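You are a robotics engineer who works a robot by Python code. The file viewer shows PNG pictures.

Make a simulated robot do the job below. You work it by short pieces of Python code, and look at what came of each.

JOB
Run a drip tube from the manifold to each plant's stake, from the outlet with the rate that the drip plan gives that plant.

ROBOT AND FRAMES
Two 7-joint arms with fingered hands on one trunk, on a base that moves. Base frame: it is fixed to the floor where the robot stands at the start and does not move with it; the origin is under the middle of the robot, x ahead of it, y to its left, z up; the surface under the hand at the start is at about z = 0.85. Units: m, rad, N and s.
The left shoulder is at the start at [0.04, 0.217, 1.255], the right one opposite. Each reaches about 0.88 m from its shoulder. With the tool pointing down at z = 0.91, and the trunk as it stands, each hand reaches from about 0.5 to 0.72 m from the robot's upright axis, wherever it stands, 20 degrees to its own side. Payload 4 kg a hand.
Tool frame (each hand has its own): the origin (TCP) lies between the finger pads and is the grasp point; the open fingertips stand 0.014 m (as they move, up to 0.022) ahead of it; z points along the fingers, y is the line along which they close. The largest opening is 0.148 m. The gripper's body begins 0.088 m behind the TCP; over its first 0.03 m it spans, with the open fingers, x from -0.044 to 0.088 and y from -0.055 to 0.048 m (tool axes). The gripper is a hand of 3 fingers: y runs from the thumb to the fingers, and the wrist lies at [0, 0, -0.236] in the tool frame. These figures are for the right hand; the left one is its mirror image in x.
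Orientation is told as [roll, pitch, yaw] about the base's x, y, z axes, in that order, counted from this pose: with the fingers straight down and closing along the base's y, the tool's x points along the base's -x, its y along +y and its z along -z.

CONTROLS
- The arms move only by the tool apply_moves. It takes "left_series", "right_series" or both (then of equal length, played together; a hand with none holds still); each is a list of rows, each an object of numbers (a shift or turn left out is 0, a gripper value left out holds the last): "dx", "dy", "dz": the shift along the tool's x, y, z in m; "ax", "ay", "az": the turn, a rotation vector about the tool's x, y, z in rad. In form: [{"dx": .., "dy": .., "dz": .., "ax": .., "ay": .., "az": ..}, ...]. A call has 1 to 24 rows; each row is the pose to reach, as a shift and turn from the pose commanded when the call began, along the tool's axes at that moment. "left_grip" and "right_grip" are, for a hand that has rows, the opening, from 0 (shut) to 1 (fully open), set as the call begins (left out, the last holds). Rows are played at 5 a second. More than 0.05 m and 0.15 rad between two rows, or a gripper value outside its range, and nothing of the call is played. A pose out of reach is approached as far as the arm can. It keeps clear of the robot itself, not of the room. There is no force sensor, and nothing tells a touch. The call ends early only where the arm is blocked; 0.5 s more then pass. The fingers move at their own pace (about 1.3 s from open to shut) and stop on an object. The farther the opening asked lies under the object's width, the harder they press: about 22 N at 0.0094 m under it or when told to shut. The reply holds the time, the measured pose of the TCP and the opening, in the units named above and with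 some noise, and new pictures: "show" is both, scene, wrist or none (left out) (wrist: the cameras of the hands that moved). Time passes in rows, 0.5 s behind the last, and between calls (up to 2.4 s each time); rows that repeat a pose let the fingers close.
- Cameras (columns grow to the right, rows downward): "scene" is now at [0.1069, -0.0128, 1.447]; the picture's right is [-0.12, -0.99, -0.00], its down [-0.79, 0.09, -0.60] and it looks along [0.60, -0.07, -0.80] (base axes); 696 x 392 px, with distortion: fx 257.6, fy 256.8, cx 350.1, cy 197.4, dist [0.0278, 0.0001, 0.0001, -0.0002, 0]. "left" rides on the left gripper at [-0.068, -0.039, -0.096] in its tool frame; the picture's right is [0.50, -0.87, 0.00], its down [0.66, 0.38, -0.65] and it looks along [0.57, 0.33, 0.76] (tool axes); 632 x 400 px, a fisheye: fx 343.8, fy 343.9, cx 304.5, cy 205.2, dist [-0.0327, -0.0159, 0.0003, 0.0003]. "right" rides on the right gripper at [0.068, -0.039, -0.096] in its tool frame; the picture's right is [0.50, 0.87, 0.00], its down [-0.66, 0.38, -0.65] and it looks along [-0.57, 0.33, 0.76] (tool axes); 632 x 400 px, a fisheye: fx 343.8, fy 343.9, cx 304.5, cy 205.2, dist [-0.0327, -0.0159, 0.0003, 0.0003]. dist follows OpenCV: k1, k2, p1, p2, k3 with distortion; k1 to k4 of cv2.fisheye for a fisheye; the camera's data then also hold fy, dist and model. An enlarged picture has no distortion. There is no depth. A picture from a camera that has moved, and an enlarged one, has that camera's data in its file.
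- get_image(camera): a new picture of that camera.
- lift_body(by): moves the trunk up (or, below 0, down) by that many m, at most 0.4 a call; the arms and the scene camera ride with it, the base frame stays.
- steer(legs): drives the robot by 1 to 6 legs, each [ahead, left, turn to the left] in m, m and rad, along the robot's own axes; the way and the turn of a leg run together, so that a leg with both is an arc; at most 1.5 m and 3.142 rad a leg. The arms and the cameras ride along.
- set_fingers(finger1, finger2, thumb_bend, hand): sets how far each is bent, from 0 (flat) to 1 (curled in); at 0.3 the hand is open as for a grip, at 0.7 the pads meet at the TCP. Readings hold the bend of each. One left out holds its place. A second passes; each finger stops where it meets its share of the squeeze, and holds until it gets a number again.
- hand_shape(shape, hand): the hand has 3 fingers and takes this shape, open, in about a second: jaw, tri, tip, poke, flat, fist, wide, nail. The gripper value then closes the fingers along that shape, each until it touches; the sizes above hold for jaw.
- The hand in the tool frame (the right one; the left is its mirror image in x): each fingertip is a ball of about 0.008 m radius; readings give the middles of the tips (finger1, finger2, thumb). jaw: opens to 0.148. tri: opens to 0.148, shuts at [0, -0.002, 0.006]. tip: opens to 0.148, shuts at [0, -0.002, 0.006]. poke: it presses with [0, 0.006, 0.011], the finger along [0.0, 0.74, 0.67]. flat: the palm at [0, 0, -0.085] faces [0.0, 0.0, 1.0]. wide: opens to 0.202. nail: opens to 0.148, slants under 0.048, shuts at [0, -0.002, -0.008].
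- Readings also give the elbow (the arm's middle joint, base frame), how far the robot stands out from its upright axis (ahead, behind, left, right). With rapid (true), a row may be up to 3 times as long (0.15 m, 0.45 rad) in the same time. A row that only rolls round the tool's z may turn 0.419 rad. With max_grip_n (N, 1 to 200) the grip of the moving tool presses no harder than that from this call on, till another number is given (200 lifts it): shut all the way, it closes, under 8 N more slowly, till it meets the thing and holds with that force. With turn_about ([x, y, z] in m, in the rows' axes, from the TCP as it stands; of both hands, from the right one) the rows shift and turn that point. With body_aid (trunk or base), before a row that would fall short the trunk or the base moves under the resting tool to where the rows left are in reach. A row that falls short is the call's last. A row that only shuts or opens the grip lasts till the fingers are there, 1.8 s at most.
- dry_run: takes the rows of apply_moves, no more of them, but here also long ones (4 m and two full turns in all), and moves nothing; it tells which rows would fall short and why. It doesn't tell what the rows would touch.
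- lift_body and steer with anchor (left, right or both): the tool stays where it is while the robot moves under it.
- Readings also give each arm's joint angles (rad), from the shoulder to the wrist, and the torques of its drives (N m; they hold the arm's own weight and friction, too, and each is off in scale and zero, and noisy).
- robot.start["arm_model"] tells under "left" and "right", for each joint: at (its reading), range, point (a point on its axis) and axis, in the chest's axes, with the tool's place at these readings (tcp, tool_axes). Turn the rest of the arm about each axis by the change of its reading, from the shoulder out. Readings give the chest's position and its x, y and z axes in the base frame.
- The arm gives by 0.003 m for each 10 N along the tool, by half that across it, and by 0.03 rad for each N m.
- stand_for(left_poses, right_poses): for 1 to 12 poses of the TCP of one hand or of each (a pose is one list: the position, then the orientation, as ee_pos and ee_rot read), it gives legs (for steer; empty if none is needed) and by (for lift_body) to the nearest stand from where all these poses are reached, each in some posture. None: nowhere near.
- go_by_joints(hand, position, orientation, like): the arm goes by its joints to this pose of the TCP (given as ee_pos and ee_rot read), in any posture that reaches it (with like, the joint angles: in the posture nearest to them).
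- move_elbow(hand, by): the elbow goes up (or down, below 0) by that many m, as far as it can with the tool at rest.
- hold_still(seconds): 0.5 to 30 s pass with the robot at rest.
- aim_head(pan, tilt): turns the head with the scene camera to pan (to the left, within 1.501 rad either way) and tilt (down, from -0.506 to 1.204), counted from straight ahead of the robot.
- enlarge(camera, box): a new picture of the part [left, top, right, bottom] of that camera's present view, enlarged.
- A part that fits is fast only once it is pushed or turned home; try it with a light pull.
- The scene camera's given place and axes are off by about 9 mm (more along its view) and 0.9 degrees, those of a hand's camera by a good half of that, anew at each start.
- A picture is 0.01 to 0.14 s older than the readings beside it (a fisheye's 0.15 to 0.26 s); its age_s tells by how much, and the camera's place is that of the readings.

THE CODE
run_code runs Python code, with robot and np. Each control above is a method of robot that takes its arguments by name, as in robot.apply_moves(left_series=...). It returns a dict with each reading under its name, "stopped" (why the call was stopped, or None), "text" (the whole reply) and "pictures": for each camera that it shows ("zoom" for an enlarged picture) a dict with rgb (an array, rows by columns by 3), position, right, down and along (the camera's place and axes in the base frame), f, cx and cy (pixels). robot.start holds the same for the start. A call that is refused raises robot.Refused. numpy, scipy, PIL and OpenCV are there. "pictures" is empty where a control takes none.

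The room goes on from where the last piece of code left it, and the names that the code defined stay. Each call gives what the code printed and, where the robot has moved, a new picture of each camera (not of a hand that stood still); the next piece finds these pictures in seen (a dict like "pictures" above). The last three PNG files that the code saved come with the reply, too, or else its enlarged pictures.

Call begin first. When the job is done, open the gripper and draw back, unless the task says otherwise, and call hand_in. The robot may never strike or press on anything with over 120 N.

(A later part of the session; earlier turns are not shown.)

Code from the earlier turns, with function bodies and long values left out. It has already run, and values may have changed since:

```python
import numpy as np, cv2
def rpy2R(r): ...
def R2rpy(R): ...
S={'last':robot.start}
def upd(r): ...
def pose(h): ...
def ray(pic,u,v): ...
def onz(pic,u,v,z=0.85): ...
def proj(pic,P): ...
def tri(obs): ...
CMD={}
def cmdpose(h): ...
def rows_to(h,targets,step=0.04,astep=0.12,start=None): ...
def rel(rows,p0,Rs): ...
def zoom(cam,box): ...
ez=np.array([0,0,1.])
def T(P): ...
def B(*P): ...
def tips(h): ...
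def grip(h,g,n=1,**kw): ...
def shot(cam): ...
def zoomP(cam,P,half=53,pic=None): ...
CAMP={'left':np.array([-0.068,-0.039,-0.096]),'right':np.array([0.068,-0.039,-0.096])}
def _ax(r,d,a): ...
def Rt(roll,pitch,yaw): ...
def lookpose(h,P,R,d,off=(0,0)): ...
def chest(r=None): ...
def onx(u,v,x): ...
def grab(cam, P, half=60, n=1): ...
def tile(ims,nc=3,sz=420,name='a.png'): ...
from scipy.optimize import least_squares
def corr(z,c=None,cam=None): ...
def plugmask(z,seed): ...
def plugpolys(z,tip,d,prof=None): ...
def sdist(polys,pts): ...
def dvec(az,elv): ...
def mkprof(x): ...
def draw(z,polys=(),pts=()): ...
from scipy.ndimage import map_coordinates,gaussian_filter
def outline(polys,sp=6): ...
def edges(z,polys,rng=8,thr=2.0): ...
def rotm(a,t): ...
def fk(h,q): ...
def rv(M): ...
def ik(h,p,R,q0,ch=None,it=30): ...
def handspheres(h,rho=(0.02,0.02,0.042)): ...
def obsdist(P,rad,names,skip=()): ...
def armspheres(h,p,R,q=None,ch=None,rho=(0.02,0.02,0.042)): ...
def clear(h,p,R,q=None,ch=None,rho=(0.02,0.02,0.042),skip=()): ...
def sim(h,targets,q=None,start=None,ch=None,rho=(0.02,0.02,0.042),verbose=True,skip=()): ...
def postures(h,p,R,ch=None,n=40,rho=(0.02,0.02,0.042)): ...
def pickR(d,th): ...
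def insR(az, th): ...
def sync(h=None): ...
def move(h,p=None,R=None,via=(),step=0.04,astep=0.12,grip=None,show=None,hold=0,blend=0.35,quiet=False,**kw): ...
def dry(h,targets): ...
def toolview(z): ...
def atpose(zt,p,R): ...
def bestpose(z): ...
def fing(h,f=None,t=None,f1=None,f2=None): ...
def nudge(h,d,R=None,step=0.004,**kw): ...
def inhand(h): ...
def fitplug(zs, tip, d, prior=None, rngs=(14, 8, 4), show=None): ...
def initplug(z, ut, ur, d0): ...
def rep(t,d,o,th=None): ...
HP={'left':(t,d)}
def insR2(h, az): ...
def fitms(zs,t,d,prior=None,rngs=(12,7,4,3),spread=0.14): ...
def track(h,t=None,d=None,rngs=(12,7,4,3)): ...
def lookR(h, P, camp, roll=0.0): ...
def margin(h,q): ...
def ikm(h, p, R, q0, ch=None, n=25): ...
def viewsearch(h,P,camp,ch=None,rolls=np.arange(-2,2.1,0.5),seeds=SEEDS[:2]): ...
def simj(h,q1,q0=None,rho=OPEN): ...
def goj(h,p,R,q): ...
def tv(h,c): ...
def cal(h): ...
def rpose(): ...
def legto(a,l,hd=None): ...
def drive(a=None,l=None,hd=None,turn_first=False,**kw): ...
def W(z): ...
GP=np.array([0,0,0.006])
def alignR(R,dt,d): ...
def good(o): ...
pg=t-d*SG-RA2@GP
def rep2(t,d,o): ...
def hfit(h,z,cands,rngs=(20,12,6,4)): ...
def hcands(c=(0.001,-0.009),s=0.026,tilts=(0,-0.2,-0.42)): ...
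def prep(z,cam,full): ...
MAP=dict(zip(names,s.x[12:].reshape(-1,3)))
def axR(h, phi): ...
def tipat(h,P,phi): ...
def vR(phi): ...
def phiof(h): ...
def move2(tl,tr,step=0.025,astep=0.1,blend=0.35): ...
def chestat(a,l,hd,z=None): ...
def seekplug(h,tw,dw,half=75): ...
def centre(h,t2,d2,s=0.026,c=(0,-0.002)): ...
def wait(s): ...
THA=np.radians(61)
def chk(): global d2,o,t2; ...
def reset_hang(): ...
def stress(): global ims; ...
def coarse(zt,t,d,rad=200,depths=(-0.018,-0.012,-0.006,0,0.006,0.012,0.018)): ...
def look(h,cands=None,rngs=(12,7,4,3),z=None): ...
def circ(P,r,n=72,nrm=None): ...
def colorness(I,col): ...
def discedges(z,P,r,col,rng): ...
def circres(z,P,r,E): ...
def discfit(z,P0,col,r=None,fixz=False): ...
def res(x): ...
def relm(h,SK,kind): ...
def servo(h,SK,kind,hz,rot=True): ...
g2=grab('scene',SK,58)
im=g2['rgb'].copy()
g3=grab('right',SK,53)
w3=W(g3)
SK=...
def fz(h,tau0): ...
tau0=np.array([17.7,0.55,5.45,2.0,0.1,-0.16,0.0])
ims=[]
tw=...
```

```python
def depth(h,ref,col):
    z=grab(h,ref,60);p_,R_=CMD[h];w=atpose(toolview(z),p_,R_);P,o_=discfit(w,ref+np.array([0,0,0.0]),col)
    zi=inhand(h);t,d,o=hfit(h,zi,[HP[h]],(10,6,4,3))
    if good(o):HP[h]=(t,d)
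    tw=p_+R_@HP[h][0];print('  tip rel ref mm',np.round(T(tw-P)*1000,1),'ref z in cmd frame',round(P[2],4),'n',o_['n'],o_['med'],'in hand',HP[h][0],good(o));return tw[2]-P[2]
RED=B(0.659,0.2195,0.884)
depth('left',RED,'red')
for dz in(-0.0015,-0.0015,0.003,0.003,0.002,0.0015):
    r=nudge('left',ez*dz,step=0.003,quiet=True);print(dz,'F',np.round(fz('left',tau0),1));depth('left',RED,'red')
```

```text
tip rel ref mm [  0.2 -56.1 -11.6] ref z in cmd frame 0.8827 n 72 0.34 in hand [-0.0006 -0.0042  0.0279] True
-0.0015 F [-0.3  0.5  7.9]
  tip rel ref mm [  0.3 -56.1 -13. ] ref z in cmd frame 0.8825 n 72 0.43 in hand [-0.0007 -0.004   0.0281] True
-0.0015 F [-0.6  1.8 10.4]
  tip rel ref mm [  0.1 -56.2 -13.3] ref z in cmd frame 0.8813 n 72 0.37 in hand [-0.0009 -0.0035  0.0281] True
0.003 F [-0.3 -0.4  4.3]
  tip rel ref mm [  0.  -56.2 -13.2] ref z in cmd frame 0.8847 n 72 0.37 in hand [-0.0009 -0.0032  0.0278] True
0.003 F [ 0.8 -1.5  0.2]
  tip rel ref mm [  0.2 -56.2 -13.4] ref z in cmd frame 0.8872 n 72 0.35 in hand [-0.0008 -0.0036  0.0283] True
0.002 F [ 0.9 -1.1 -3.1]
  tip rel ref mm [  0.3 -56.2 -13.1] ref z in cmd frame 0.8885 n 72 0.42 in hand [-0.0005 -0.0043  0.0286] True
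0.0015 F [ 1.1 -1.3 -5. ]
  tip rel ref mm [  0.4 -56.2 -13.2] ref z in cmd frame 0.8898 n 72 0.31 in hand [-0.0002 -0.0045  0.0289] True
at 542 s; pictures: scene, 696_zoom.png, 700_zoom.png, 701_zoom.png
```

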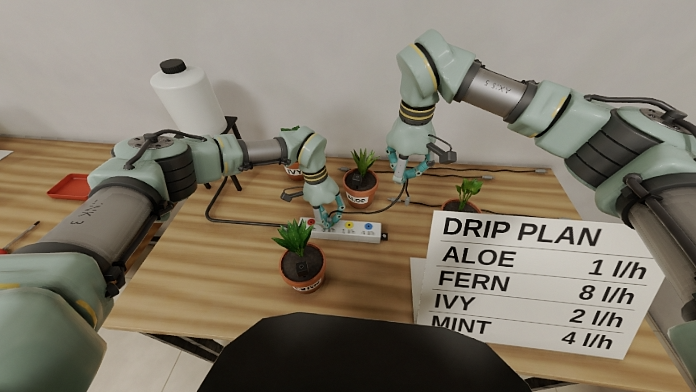

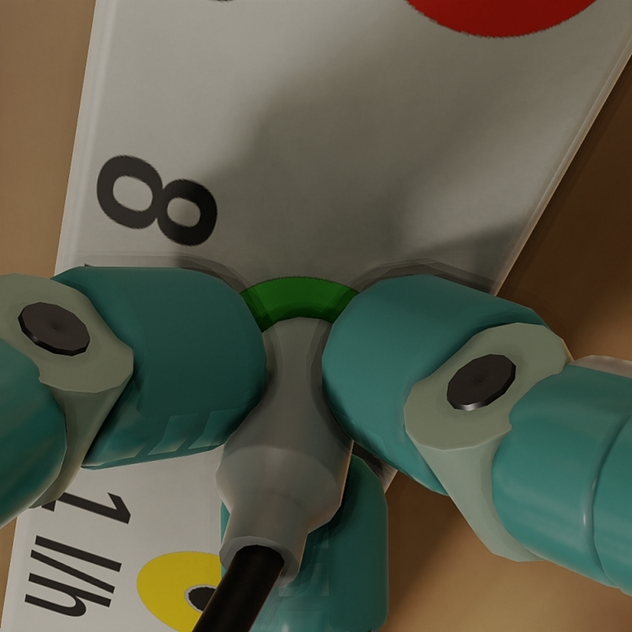

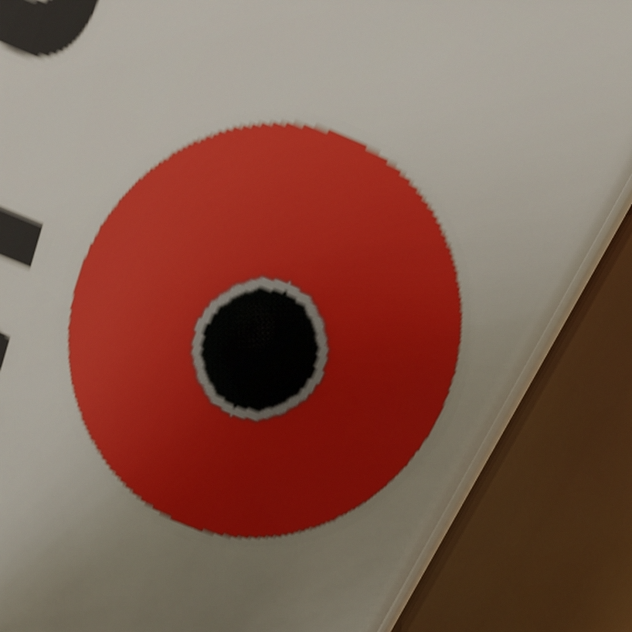

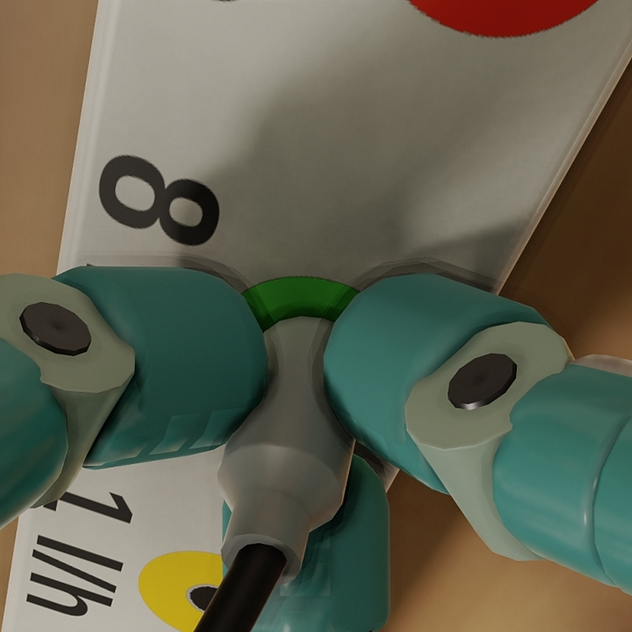

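```python
for dz in(0.002,-0.005,-0.0055,0.0045):
    r=nudge('left',ez*dz,step=0.003,quiet=True);print(dz,'F',np.round(fz('left',tau0),1));depth('left',RED,'red')
MAP['green']=B(0.6595,0.1642,0.886)
grip('left',0.2,n=6);tips('left')
za=inhand('left')
# withdraw away from the tube gap: toward the thumb side and up
p0,R0_=CMD['left'];back=-R0_[:,1].copy();back[2]=0;back/=np.linalg.norm(back)
grip('left',0.3,n=5)
nudge('left',ez*0.03+back*0.012,step=0.008)
zb=inhand('left')
tile([za['rgb'],zb['rgb']],2,550)
```

```text
0.002 F [ 0.5 -1.5 -7.6]
  tip rel ref mm [  0.2 -56.3 -12.8] ref z in cmd frame 0.8893 n 72 0.29 in hand [ 0.     -0.0049  0.031 ] True
-0.005 F [0.4 0.1 1. ]
  tip rel ref mm [  0.1 -56.3 -12.6] ref z in cmd frame 0.8844 n 72 0.35 in hand [-0.0003 -0.0046  0.0307] True
-0.0055 F [-0.8  0.2  8.5]
  tip rel ref mm [  0.1 -56.2 -13. ] ref z in cmd frame 0.8814 n 72 0.46 in hand [-0.0009 -0.0042  0.0287] True
0.0045 F [-0.4 -0.5  2.2]
  tip rel ref mm [  0.2 -56.1 -13. ] ref z in cmd frame 0.8857 n 72 0.3 in hand [-0.001  -0.0043  0.0287] True
left tri 0.0295 [0.62, 0.62, 0.62] [[-0.0203, 0.0113, 0.0057], [0.0201, 0.0113, 0.0062], [0.0001, -0.0226, 0.0053]]
left at T [0.6691 0.1756 0.9319] err [-0.0007  0.0017  0.0001] aerr 0.002 q [ 1.36  0.44 -1.72  1.25 -1.89  1.5   1.18]
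at 551 s; pictures: scene, left, a.png
```

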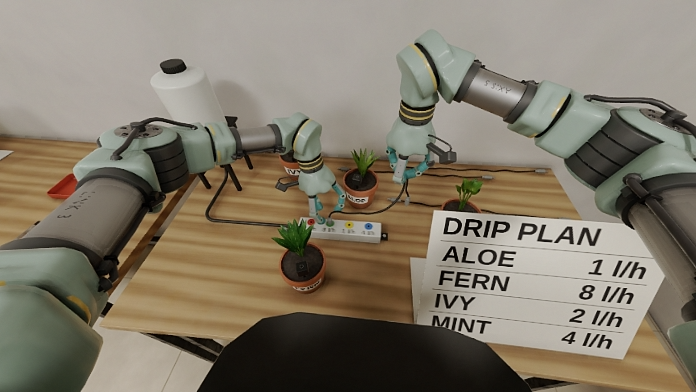

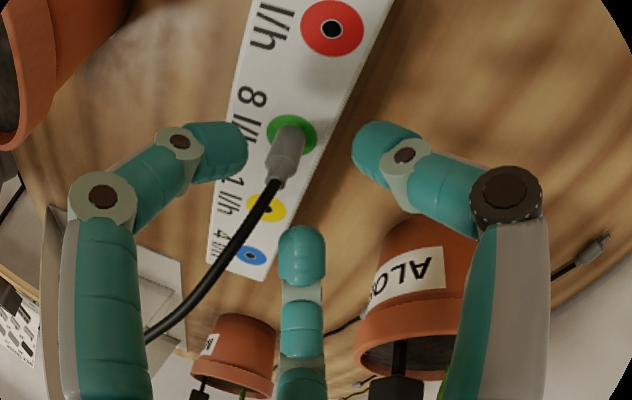

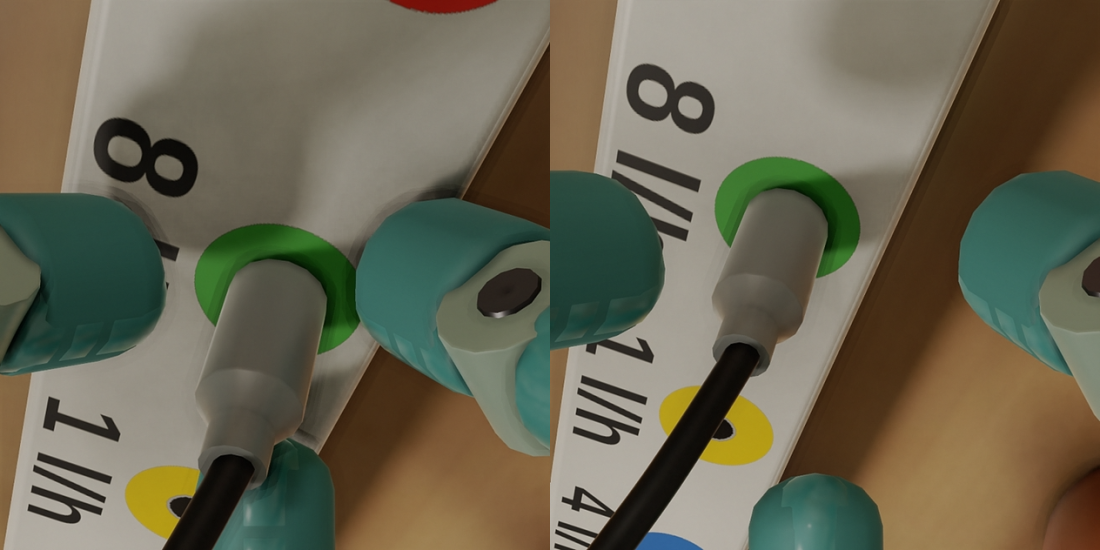

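```python
HP.pop('left',None)
RA=insR(-np.pi/2,THA)
p0,R0_=CMD['left']
tg=[(p0+B(0.01,0.03,0.08),R0_),(B(0.62,0.30,1.14),R0_),(B(0.60,0.45,1.12),RA)]
sim('left',tg,rho=(0.03,)*3);move('left',*tg[-1],via=tg[:-1],step=0.02)
tg=[(B(0.64,0.04,1.16),vR(130)),(B(0.61,0.14,1.17),vR(205))]
sim('right',tg);move('right',*tg[-1],via=tg[:-1],step=0.015,astep=0.07)
tips('right')
```

```text
[0.6798 0.2039 1.0118] q [ 1.51  0.5  -1.73  1.28 -1.84  1.63  1.09] err 0.0 [(0.042, 'fernleaf', 'j2'), (0.05, 'aloestake', 'j2'), (0.054, 'man', 'tip')]
[0.62 0.3  1.14] q [ 1.78  0.81 -1.75  1.59 -1.8   1.86  1.01] err 0.0 [(0.047, 'fernleaf', 'j2'), (0.102, 'aloeleaf', 'j2'), (0.108, 'aloestake', 'tip')]
[0.6  0.45 1.12] q [ 1.64  1.21 -1.65  1.43 -1.59  1.75  1.22] err 0.0 [(0.103, 'fernleaf', 'tip'), (0.103, 'tank', 'palm'), (0.204, 'fernpot', 'tip')]
left at T [0.5979 0.4506 1.1214] err [-0.0021  0.0006  0.0014] aerr 0.007 q [ 1.62  1.22 -1.62  1.44 -1.6   1.77  1.21]
[0.64 0.04 1.16] q [ 1.62  0.2  -1.4   1.44 -2.32  2.19  1.35] err 0.0 [(0.066, 'signC', 'cam'), (0.107, 'signB', 'tip'), (0.119, 'mintleaf', 'tip')]
[0.61 0.14 1.17] q [ 1.73 -0.04 -1.53  1.31 -2.1   2.02  0.24] err 0.0 [(0.104, 'fernleaf', 'tip'), (0.111, 'signC', 'j2'), (0.14, 'aloeleaf', 'tip')]
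right at T [0.6085 0.1411 1.1696] err [-0.0015  0.0011 -0.0004] aerr 0.004 q [ 1.74 -0.04 -1.52  1.33 -2.09  2.02  0.27]
right nail 0.0001 [0.73, 0.73, 0.64] [[0.0083, 0.0058, -0.0064], [-0.0076, 0.0048, -0.0065], [-0.0001, -0.0082, -0.0074]]
at 563 s; pictures: scene, right, left
```

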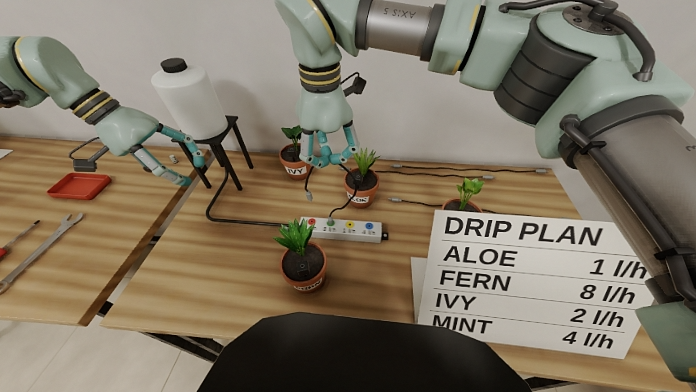

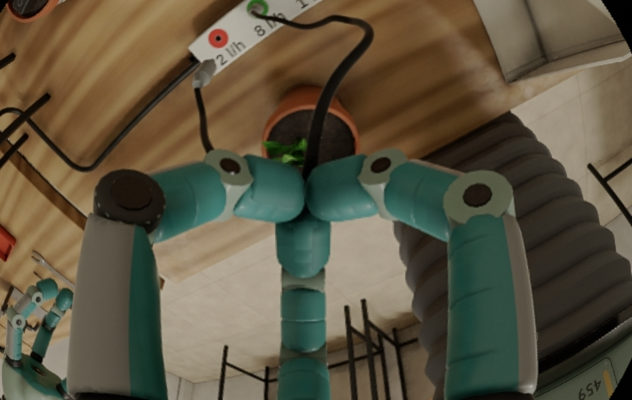

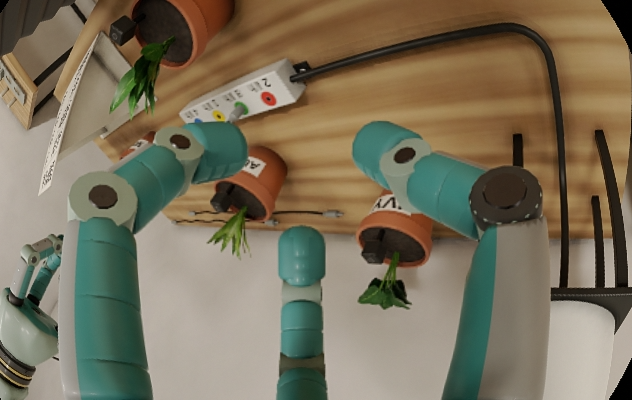

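```python
drive(0.03,0.24,anchor='right');print(T(CMD['right'][0]),S['last']['right_joint angles'])
move('right',B(0.60,0.25,1.17),vR(205),step=0.015)
move('left',B(0.60,0.46,1.05),RA,grip=0.45)
upd(robot.aim_head(pan=0.0,tilt=0.8));wait(2)
P=B(0.60,0.31,1.03)
g1=grab('left',P,110);g2=grab('scene',P,58)
tile([g1['rgb'],g2['rgb']],2,632)
```

```text
robot at [0.023 0.245 0.003] [0.675, 0.276, 0.612, 0.377]
[0.6071 0.1431 1.1715] [1.777, 0.335, -1.651, 1.271, -2.032, 1.97, -0.15]
right at T [0.5979 0.2503 1.17  ] err [-0.0021  0.0003  0.    ] aerr 0.002 q [ 1.77  0.09 -1.64  1.12 -2.02  1.97 -0.05]
left at T [0.601  0.4619 1.0479] err [ 0.001   0.0019 -0.0021] aerr 0.003 q [ 1.44  0.77 -1.55  1.33 -1.61  1.45  1.61]
at 577 s; pictures: scene, right, left, a.png
```

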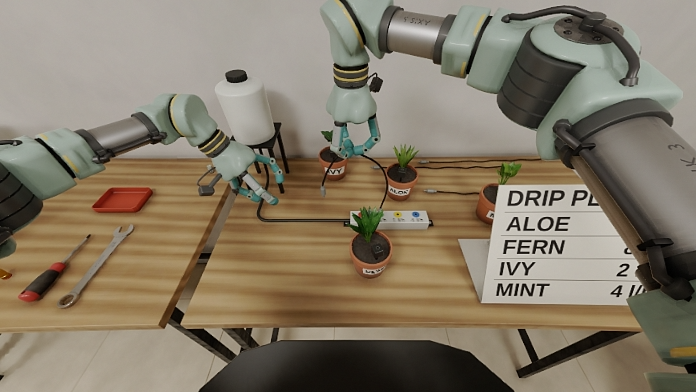

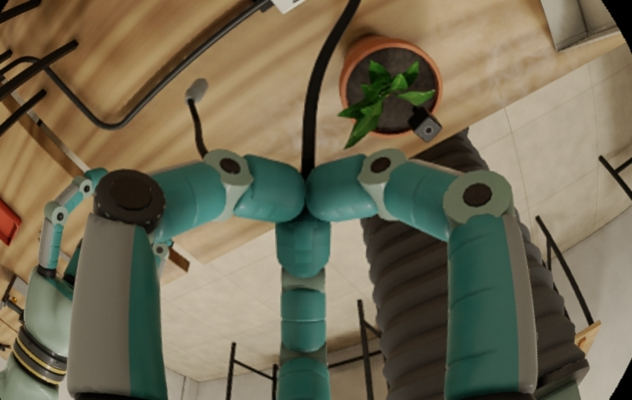

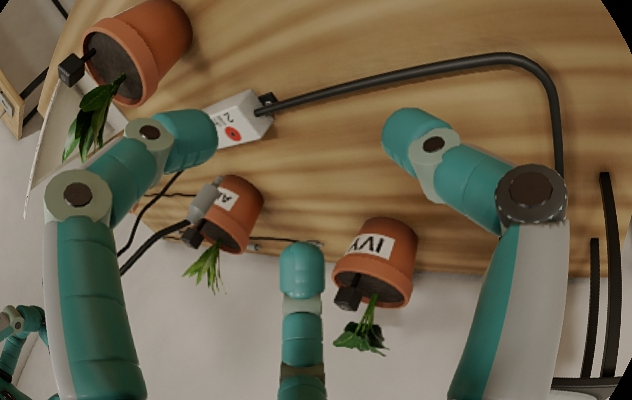

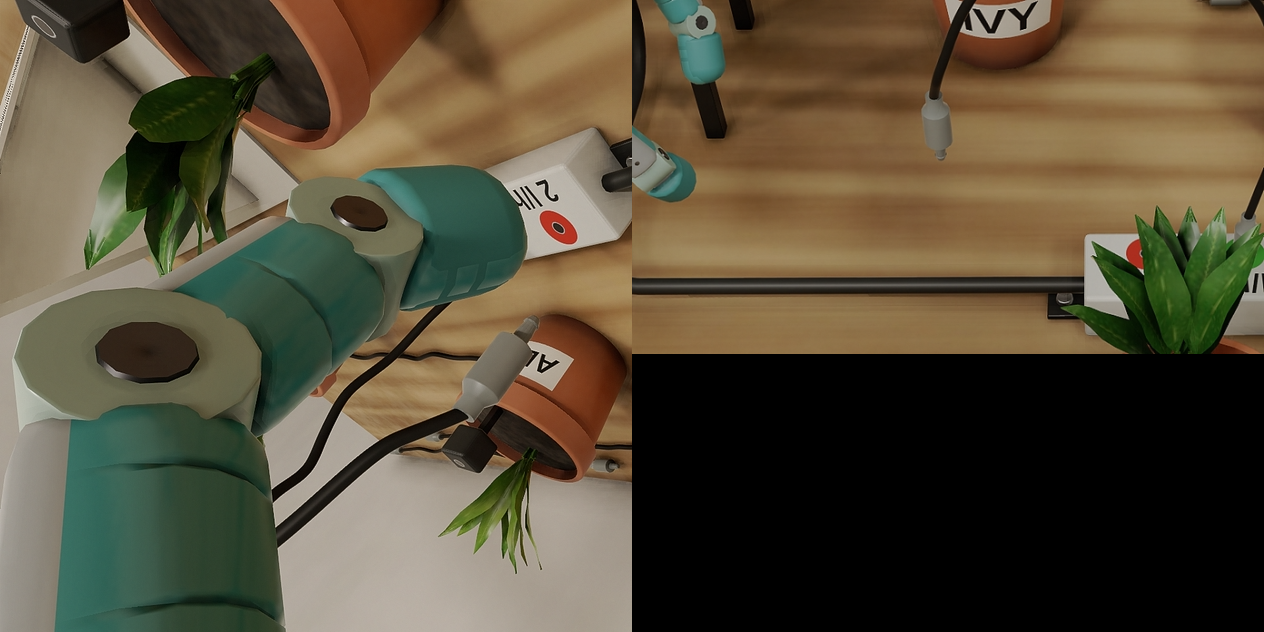

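```python
def handgap(pl,Rl,pr,Rr,rl=0.035):
    A,ra,na=armspheres('left',pl,Rl,rho=(rl,)*3);Bq,rb,nb=armspheres('right',pr,Rr,rho=(0.03,)*3)
    D=np.linalg.norm(A[:,None]-Bq[None],axis=2)-ra[:,None]-rb[None];i,j=np.unravel_index(D.argmin(),D.shape);return round(float(D[i,j]),3),na[i],nb[j]
w1=W(g1);tw,dw=initplug(w1,(531,319),(463,413),-ez);tw,dw,o=fitms([w1],tw,dw);print(T(tw),T(dw),o['n'],o['med'],o['score']);assert good(o)
RA=insR(-np.pi/2,np.radians(66))
print('plug dir in tool',RA.T@dw)
pg=tw-dw*0.024-RA@GP
print(handgap(pg,RA,*CMD['right']));sim('left',[(pg,RA)],rho=(0.04,)*3)
move('left',pg+B(0,0.035,0),RA,step=0.02)
t2,d2,o,tw,dw=seekplug('left',tw,dw)
tile(o['ims'],1,500)
```

```text
[0.632  0.3262 0.9938] [-0.0289  0.0461 -0.9985] [58] 0.42 48
Traceback (most recent call last):
  File "code88", line 5, in <module>
    w1=W(g1);tw,dw=initplug(w1,(531,319),(463,413),-ez);tw,dw,o=fitms([w1],tw,dw);print(T(tw),T(dw),o['n'],o['med'],o['score']);assert good(o)
                                                                                                                                       ~~~~^^^
AssertionError
at 577 s; pictures: none, as the robot has not moved
```

```python
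def good(o): return o['score']>=0.65*sum(o['n']) and sum(o['n'])>45 and o['med']<0.6
RA=insR(-np.pi/2,np.radians(68))
print('plug dir in tool',RA.T@dw)
pg=tw-dw*0.024-RA@GP
print(handgap(pg,RA,*CMD['right']));sim('left',[(pg,RA)],rho=(0.04,)*3)
move('left',pg+B(0,0.035,0),RA,step=0.02)
t2,d2,o,tw,dw=seekplug('left',tw,dw)
tile(o['ims'],1,500)
```

```text
plug dir in tool [-0.0289 -0.4168  0.9085]
(0.061, 'palm', 'tip')
[0.6327 0.3273 1.0233] q [ 1.46  0.4  -1.62  1.15 -1.74  1.41  1.85] err 0.0 [(0.064, 'fernleaf', 'j2'), (0.081, 'tank', 'wrist'), (0.112, 'fernpot', 'tip')]
left at T [0.6338 0.3614 1.0244] err [ 0.0011 -0.0009  0.0011] aerr 0.004 q [ 1.46  0.48 -1.61  1.19 -1.73  1.43  1.8 ]
tool [-0.0008  0.0195  0.0402] [-0.0083 -0.3854  0.9227] world [0.632  0.3285 0.9932] [-0.0104  0.0133 -0.9999] [171] 0.06 168
at 579 s; pictures: scene, left, a.png
```

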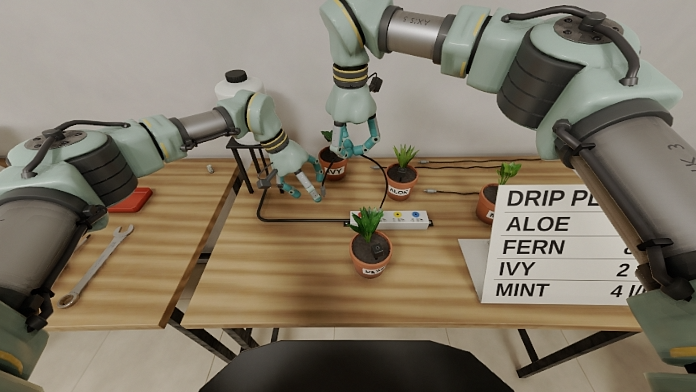

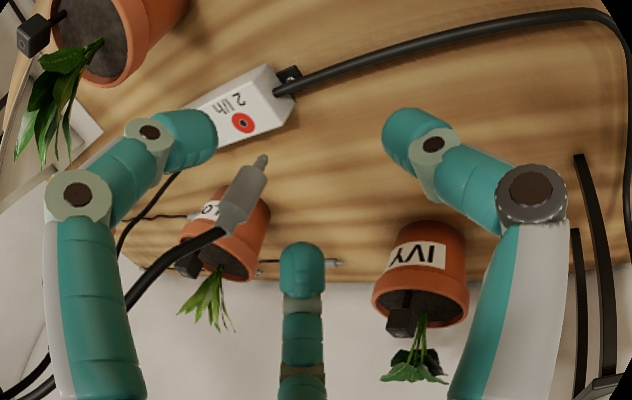

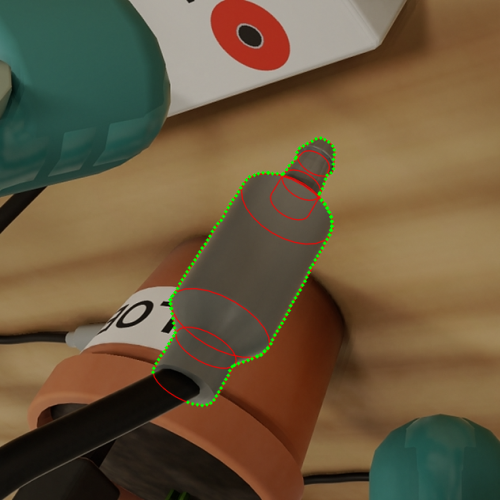

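```python
def takeplug(h,t2,d2,s=0.0245):
    ims=[]
    for i in range(4):
        t2=centre(h,t2,d2,s,(0.0003,0.0));wait(0.7)
        t2,d2,o=look(h,[(t2,d2)])
        if not good(o):print('bad fit');tile([S['im']],1,500);return False
        c=t2-d2*s-np.array([0.0003,0,0.006])
        if np.linalg.norm(c[:2])<0.0015 and abs(c[2])<0.0015:break
    else: print('not centred');tile([S['im']],1,500);return False
    grip(h,0.15,n=6,max_grip_n=5);wait(0.7)
    t2,d2,o=look(h,[(t2,d2)]);ims.append(S['im']);c=t2-d2*s-np.array([0.0003,0,0.006])
    if not good(o) or np.linalg.norm(c)>0.003:print('moved');tile(ims,1,500);return False
    grip(h,0,n=8,max_grip_n=5);wait(2);tips(h)
    t2,d2,o=look(h,[(t2,d2)]+hcands((0.0,0.0),s,(0,-0.22)));ims.append(S['im']);tile(ims,2,500)
    if good(o):HP[h]=(t2,d2)
    return good(o)
print(takeplug('left',t2,d2))
```

```text
tip [ 0.0006 -0.0075  0.0283] tilt x,y [ -0.4 -22.3] at tips s 0.0241 xy [0.0008 0.0016] [156] 0.47 127
tip [-0.0002 -0.0092  0.029 ] tilt x,y [ -0.3 -22.1] at tips s 0.0248 xy [-0.0001  0.0001] [154] 0.48 133
tip [ 0.     -0.0092  0.0292] tilt x,y [ -0.6 -22.5] at tips s 0.0251 xy [0.0003 0.0004] [146] 0.5 109
left tri 0.0103 [0.67, 0.67, 0.67] [[-0.0112, 0.0069, 0.0067], [0.0118, 0.0052, 0.0065], [0.0001, -0.0118, 0.0052]]
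tip [ 0.0004 -0.0049  0.0304] tilt x,y [ -0.  -14.9] at tips s 0.0253 xy [0.0004 0.0016] [102] 0.43 91
True
at 592 s; pictures: scene, left, a.png
```

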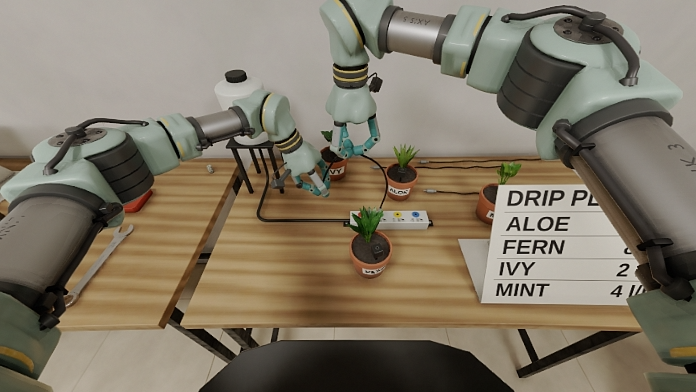

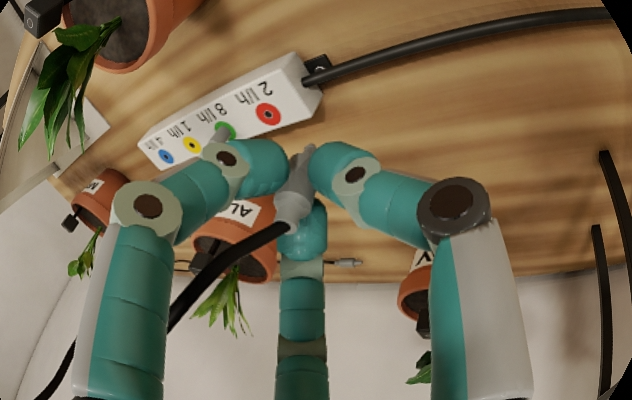

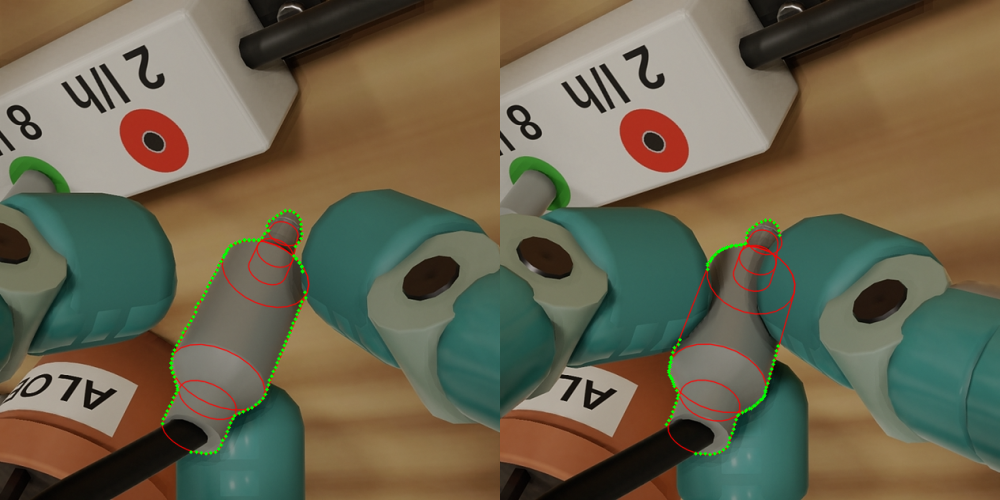

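```python
ims=[];t2,d2=HP['left']
move2((CMD['left'][0]+B(0,0.0,0.07),CMD['left'][1]),(CMD['right'][0]+B(0,-0.04,0.0),CMD['right'][1]),step=0.012)
grip('right',0.35,n=6);wait(1)
tg=[(CMD['right'][0]+B(-0.02,-0.06,0.08),CMD['right'][1]),(B(0.50,-0.08,1.30),vR(180))]
sim('right',tg,rho=(0.035,)*3);move('right',*tg[-1],via=tg[:-1],step=0.03)
if chk():
    HP['left']=(t2,d2)
    tg=[tipat('left',B(0.60,0.28,1.20),265),tipat('left',B(0.50,0.16,1.20),260)]
    sim('left',tg,rho=(0.013,)*3);print(handgap(*tg[-1],*CMD['right']))
    move('left',*tg[-1],via=tg[:-1],step=0.015,astep=0.06);chk()
tile(ims,2,450)
```

```text
left at T [0.6308 0.3284 1.0954] phi 270 q [ 1.58  0.44 -1.6   1.23 -1.72  1.52  1.87]
right at T [0.601  0.2085 1.1686] phi 205 q [ 1.77  0.19 -1.64  1.21 -2.02  1.96 -0.06]
[0.5799 0.1495 1.2495] q [ 1.93  0.33 -1.66  1.29 -1.96  2.09 -0.18] err 0.0 [(0.115, 'fernleaf', 'tip'), (0.203, 'signC', 'tip'), (0.205, 'fernstake', 'tip')]
[ 0.5  -0.08  1.3 ] q [ 2.17  0.89 -1.78  1.59 -2.03  2.29 -0.12] err 0.0 [(0.137, 'signC', 'tip'), (0.182, 'fernleaf', 'tip'), (0.23, 'signB', 'tip')]
right at T [ 0.4983 -0.0806  1.2987] err [-0.0017 -0.0006 -0.0013] aerr 0.003 q [ 2.17  0.89 -1.77  1.61 -2.03  2.3  -0.1 ]
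left tri 0.0103 [0.67, 0.67, 0.67] [[-0.0114, 0.0072, 0.0061], [0.0118, 0.0052, 0.0065], [0.0001, -0.0118, 0.0052]]
tip [-0.0002 -0.0046  0.0306] tilt x,y [ -2.1 -14.5] at tips s 0.0254 xy [0.0007 0.0017] [103] 0.17 92
[0.5993 0.2832 1.2308] q [ 1.86  0.31 -1.64  1.24 -1.73  1.77  1.87] err 0.0 [(0.098, 'fernleaf', 'tip'), (0.137, 'tank', 'wrist'), (0.194, 'fernpot', 'tip')]
[0.4996 0.1633 1.2308] q [ 1.86  0.15 -1.55  1.49 -1.74  1.69  2.24] err 0.0 [(0.154, 'fernleaf', 'tip'), (0.227, 'fernstake', 'tip'), (0.229, 'signC', 'tip')]
(0.172, 'j2', 'j2')
left at T [0.5001 0.1623 1.2316] err [ 0.0005 -0.001   0.0008] aerr 0.006 q [ 1.88  0.16 -1.56  1.52 -1.72  1.67  2.27]
left tri 0.0103 [0.67, 0.67, 0.67] [[-0.0114, 0.0072, 0.0061], [0.0118, 0.0052, 0.0065], [0.0001, -0.0118, 0.0052]]
tip [-0.0001 -0.0043  0.0307] tilt x,y [ -2.1 -14. ] at tips s 0.0254 xy [0.0008 0.0018] [105] 0.3 89
at 606 s; pictures: scene, right, left, a.png
```

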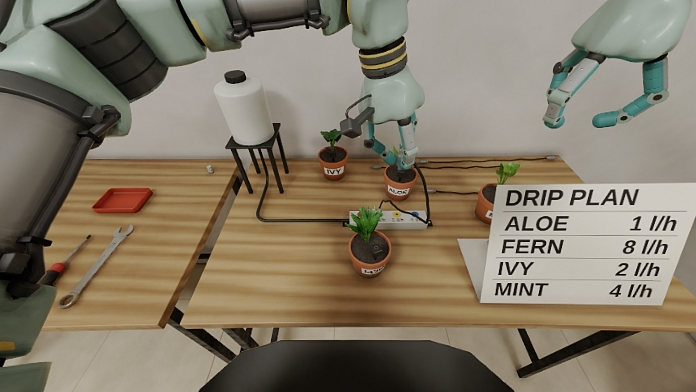

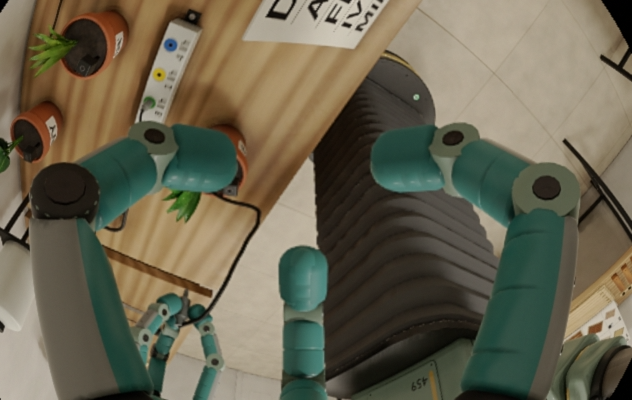

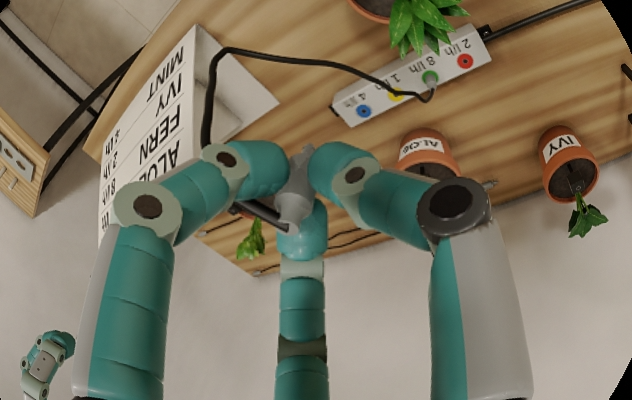

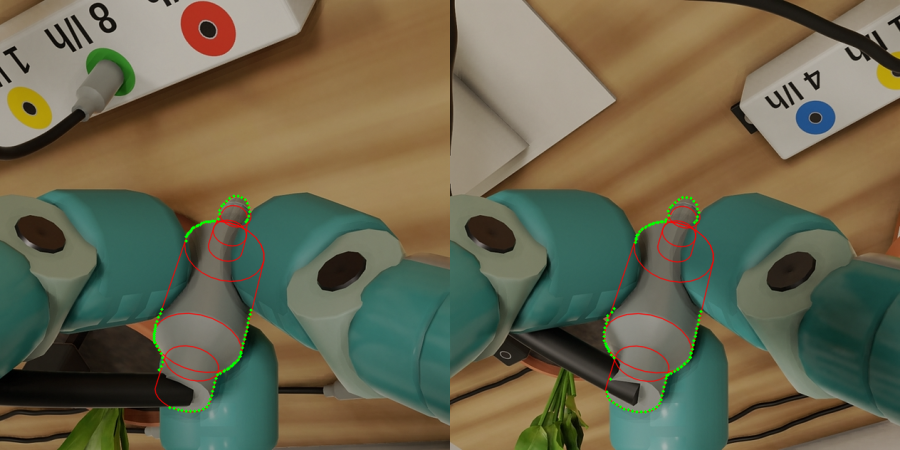

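```python
RR_=0.00383
def ringedges(z,P,r,rng):
    im=gaussian_filter(z['rgb'].astype(float),(0.8,0.8,0));U=proj(z,circ(P,r,48));c=proj(z,P);N=U-c;N/=np.linalg.norm(N,axis=1)[:,None]
    t=np.arange(-rng-7,rng+7.01,0.25);Q=U[:,None]+N[:,None]*t[None,:,None]
    I=np.stack([map_coordinates(im[...,k],[Q[...,1],Q[...,0]],order=1,mode='nearest') for k in range(3)],-1);V=I.mean(2)
    k=int(max(10,4*0.0007*z['f']/np.linalg.norm(P-z['position'])))
    Rg=np.minimum(V-np.roll(V,k,1),V-np.roll(V,-k,1))*(np.abs(t)<=rng)*((I.max(2)-I.min(2))/(I.max(2)+1)<0.3)*(np.roll(V,-k,1)<95)
    out=[]
    for i in range(len(U)):
        j=Rg[i].argmax()
        if Rg[i,j]>18:
            w=np.clip(V[i,max(0,j-k):j+k+1]-(V[i,j]-Rg[i,j]*0.6),0,None);out.append(U[i]+N[i]*(w@t[max(0,j-k):j+k+1])/w.sum())
    return np.array(out).reshape(-1,2)
def ringfit(z,P0,sz=0.001,r=None):
    r=r or RR_;V=gaussian_filter(z['rgb'].astype(float).mean(2),1.2);U=proj(z,circ(P0,r,36));c=proj(z,P0);best=(-1e9,0,0)
    gs=np.arange(-70,71,2);dx,dy=[a.ravel() for a in np.meshgrid(gs,gs)];sc_=np.zeros(len(dx))
    def at(p):return V[np.clip((p[1]+dy).astype(int),0,V.shape[0]-1),np.clip((p[0]+dx).astype(int),0,V.shape[1]-1)]
    for u in U:sc_+=np.clip(np.minimum(at(u)-at(c+(u-c)*0.7),at(u)-at(c+(u-c)*1.3)),0,40)
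    i=sc_.argmax();P=onz(z,c[0]+dx[i],c[1]+dy[i],P0[2])
    for rng in(5,3):
        E=ringedges(z,P,r,rng)
        if len(E)<8:return P,dict(n=len(E),med=9,im=z['rgb'],E=E)
        s=least_squares(lambda x:np.r_[circres(z,x,r,E)*0.6,(x[2]-P0[2])/sz],P,loss='cauchy',x_scale=1e-3);P=s.x
    im=draw(z,(),E)
    return P,dict(n=len(E),med=round(float(np.median(np.abs(s.fun)))/0.6,2),im=im,E=E)
HP['left']=(t2,d2);SK=MAP['fern'].copy();DV=[];ims=[]
wps=[tipat('left',SK+B(-0.04,-0.02,0.10),260),tipat('left',SK+B(-0.03,-0.02,0.05),260),tipat('left',SK+B(-0.005,0.0,0.025),260)]
sim('left',wps,rho=(0.013,)*3,skip=['fernleaf'])
for wp in wps:
    move('left',*wp,step=0.015)
    z=grab('left',SK,53);w=W(z);P,o_=ringfit(w,SK,0.005);print(T(P),o_['n'],o_['med']);ims.append(o_['im']);DV.append((w,o_['E']))
chk()
tile(ims,2,550)
```

```text
[0.4312 0.1744 1.1168] q [ 1.69  0.22 -1.64  1.88 -1.92  1.49  2.63] err 0.0 [(0.115, 'fernstake', 'tip'), (0.155, 'fernpot', 'tip'), (0.209, 'signC', 'j2')]
[0.4412 0.1744 1.0668] q [ 1.61  0.21 -1.7   1.84 -1.99  1.42  2.62] err 0.0 [(0.064, 'fernstake', 'tip'), (0.105, 'fernpot', 'tip'), (0.2, 'table', 'tip')]
[0.4662 0.1944 1.0418] q [ 1.57  0.25 -1.73  1.78 -1.99  1.38  2.53] err 0.0 [(0.038, 'fernstake', 'tip'), (0.08, 'fernpot', 'tip'), (0.175, 'table', 'tip')]
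left at T [0.43   0.1755 1.1172] err [-0.0012  0.0011  0.0004] aerr 0.005 q [ 1.69  0.22 -1.63  1.9  -1.93  1.49  2.64]
[0.4689 0.1917 0.986 ] 48 0.24
left at T [0.442  0.1744 1.0649] err [ 0.0008  0.     -0.0019] aerr 0.004 q [ 1.6   0.22 -1.69  1.86 -2.    1.43  2.63]
[0.4712 0.1908 0.9874] 48 0.36
left at T [0.4653 0.1937 1.0415] err [-0.0009 -0.0008 -0.0003] aerr 0.004 q [ 1.56  0.26 -1.72  1.8  -2.    1.4   2.54]
[0.472  0.1905 0.9867] 48 0.41
left tri 0.0103 [0.67, 0.67, 0.67] [[-0.0114, 0.0072, 0.0061], [0.0118, 0.0052, 0.0065], [0.0001, -0.0118, 0.0052]]
tip [-0.     -0.0042  0.0309] tilt x,y [ -2.5 -14. ] at tips s 0.0257 xy [0.0011 0.002 ] [109] 0.03 95
at 611 s; pictures: scene, left, a.png
```

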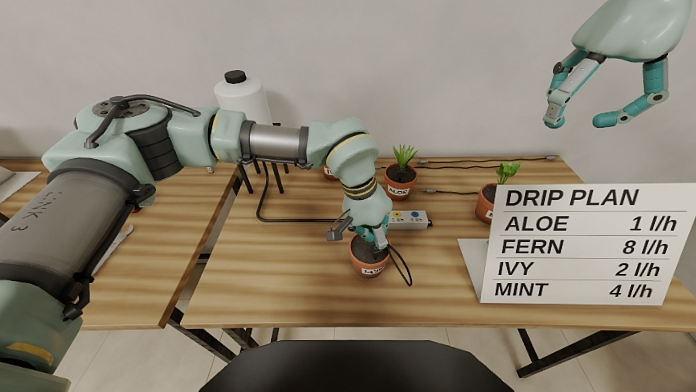

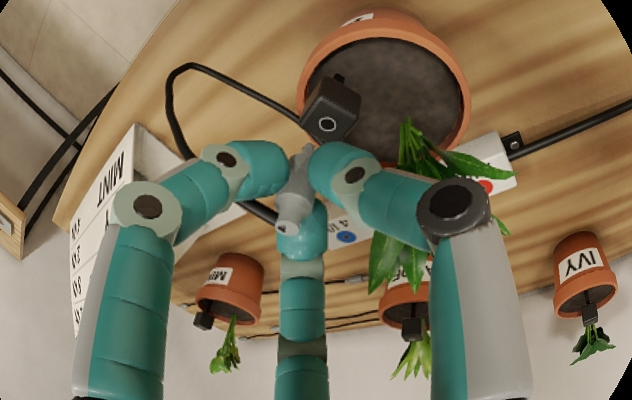

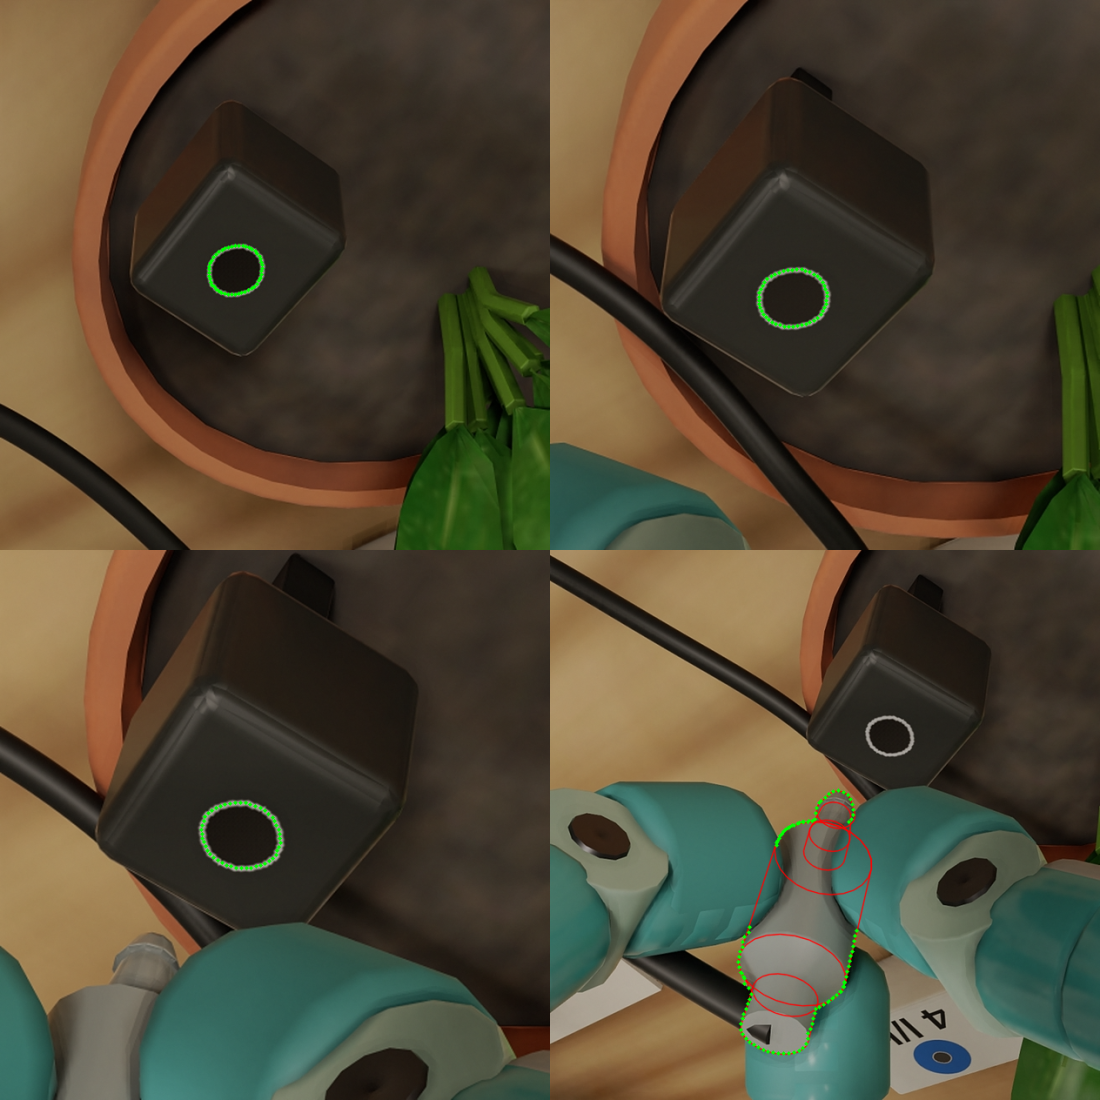

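```python
BIAS=0.0014
def tipT(h):
    t=HP[h][0];w=t-CAMP[h];return t-BIAS*w/np.linalg.norm(w)
def relm(h,SK,kind,fixz=False):
    z=inhand(h);t,d,o=look(h,[HP[h]],z=z);p_,R_=CMD[h];w=atpose(toolview(z),p_,R_)
    if good(o):HP[h]=(t,d)
    P,o_=discfit(w,SK,kind,fixz=fixz) if kind!='ring' else ringfit(w,SK,1e-5 if fixz else 0.0007)
    tw=p_+R_@tipT(h);dw=R_@HP[h][1]
    im=o['ims'][0].copy()
    for e in o_['E']:cv2.circle(im,(int(e[0]),int(e[1])),1,(255,255,0),-1)
    u=proj(w,P);cv2.drawMarker(im,(int(u[0]),int(u[1])),(255,0,255),cv2.MARKER_CROSS,12)
    print('  hole',T(P),'tip-hole mm',np.round(T(tw-P)*1000,1),'lean deg',np.round(np.degrees(T(dw)[:2]),1),'edges',o_['n'],o_['med'],'plug ok',good(o))
    S['im']=im;S['okm']=good(o) and o_['n']>15 and o_['med']<1.2
    return P,tw,dw
def servo(h,SK,kind,hz,rot=True):
    P,tw,dw=relm(h,SK,kind);assert S['okm'];p_,R_=CMD[h]
    R2=alignR(R_,HP[h][1],-ez) if rot else R_
    move(h,P+ez*hz-R2@tipT(h),R2,step=0.005,blend=0,quiet=True);return P
HP['left']=(t2,d2);SK=B(0.472,0.1905,0.9867);ims=[]
SK=servo('left',SK,'ring',0.012);SK=servo('left',SK,'ring',0.007,False);ims.append(S['im'])
SK=servo('left',SK,'ring',0.002,False);ims.append(S['im'])
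SK2,tw,dw=relm('left',SK,'ring',True);ims.append(S['im'])
tile([i[130:600,100:570] for i in ims],3,470)
```

```text
tip [-0.     -0.0042  0.031 ] tilt x,y [ -2.5 -14.1] at tips s 0.0258 xy [0.0011 0.002 ] [109] 0.05 95
  hole [0.473  0.1906 0.9868] tip-hole mm [-7.2  0.7 24.9] lean deg [-0.4  0.2] edges 48 0.26 plug ok True
tip [-0.0001 -0.0042  0.0309] tilt x,y [ -2.5 -13.9] at tips s 0.0257 xy [0.0011 0.002 ] [109] 0.03 97
  hole [0.4728 0.1908 0.9869] tip-hole mm [ 0.1 -0.2 12. ] lean deg [ 0.  -0.1] edges 48 0.27 plug ok True
tip [-0.     -0.0042  0.0309] tilt x,y [ -2.5 -14. ] at tips s 0.0257 xy [0.0011 0.002 ] [107] 0.43 88
  hole [0.472  0.1919 0.9865] tip-hole mm [ 0.8 -1.   7.4] lean deg [-0.  -0.1] edges 48 0.27 plug ok True
tip [-0.     -0.0041  0.031 ] tilt x,y [ -2.5 -13.9] at tips s 0.0257 xy [0.0011 0.0021] [109] 0.43 93
  hole [0.4728 0.1905 0.9865] tip-hole mm [-0.8  1.3  2. ] lean deg [-0.  -0.1] edges 28 0.2 plug ok True
at 614 s; pictures: scene, left, a.png
```

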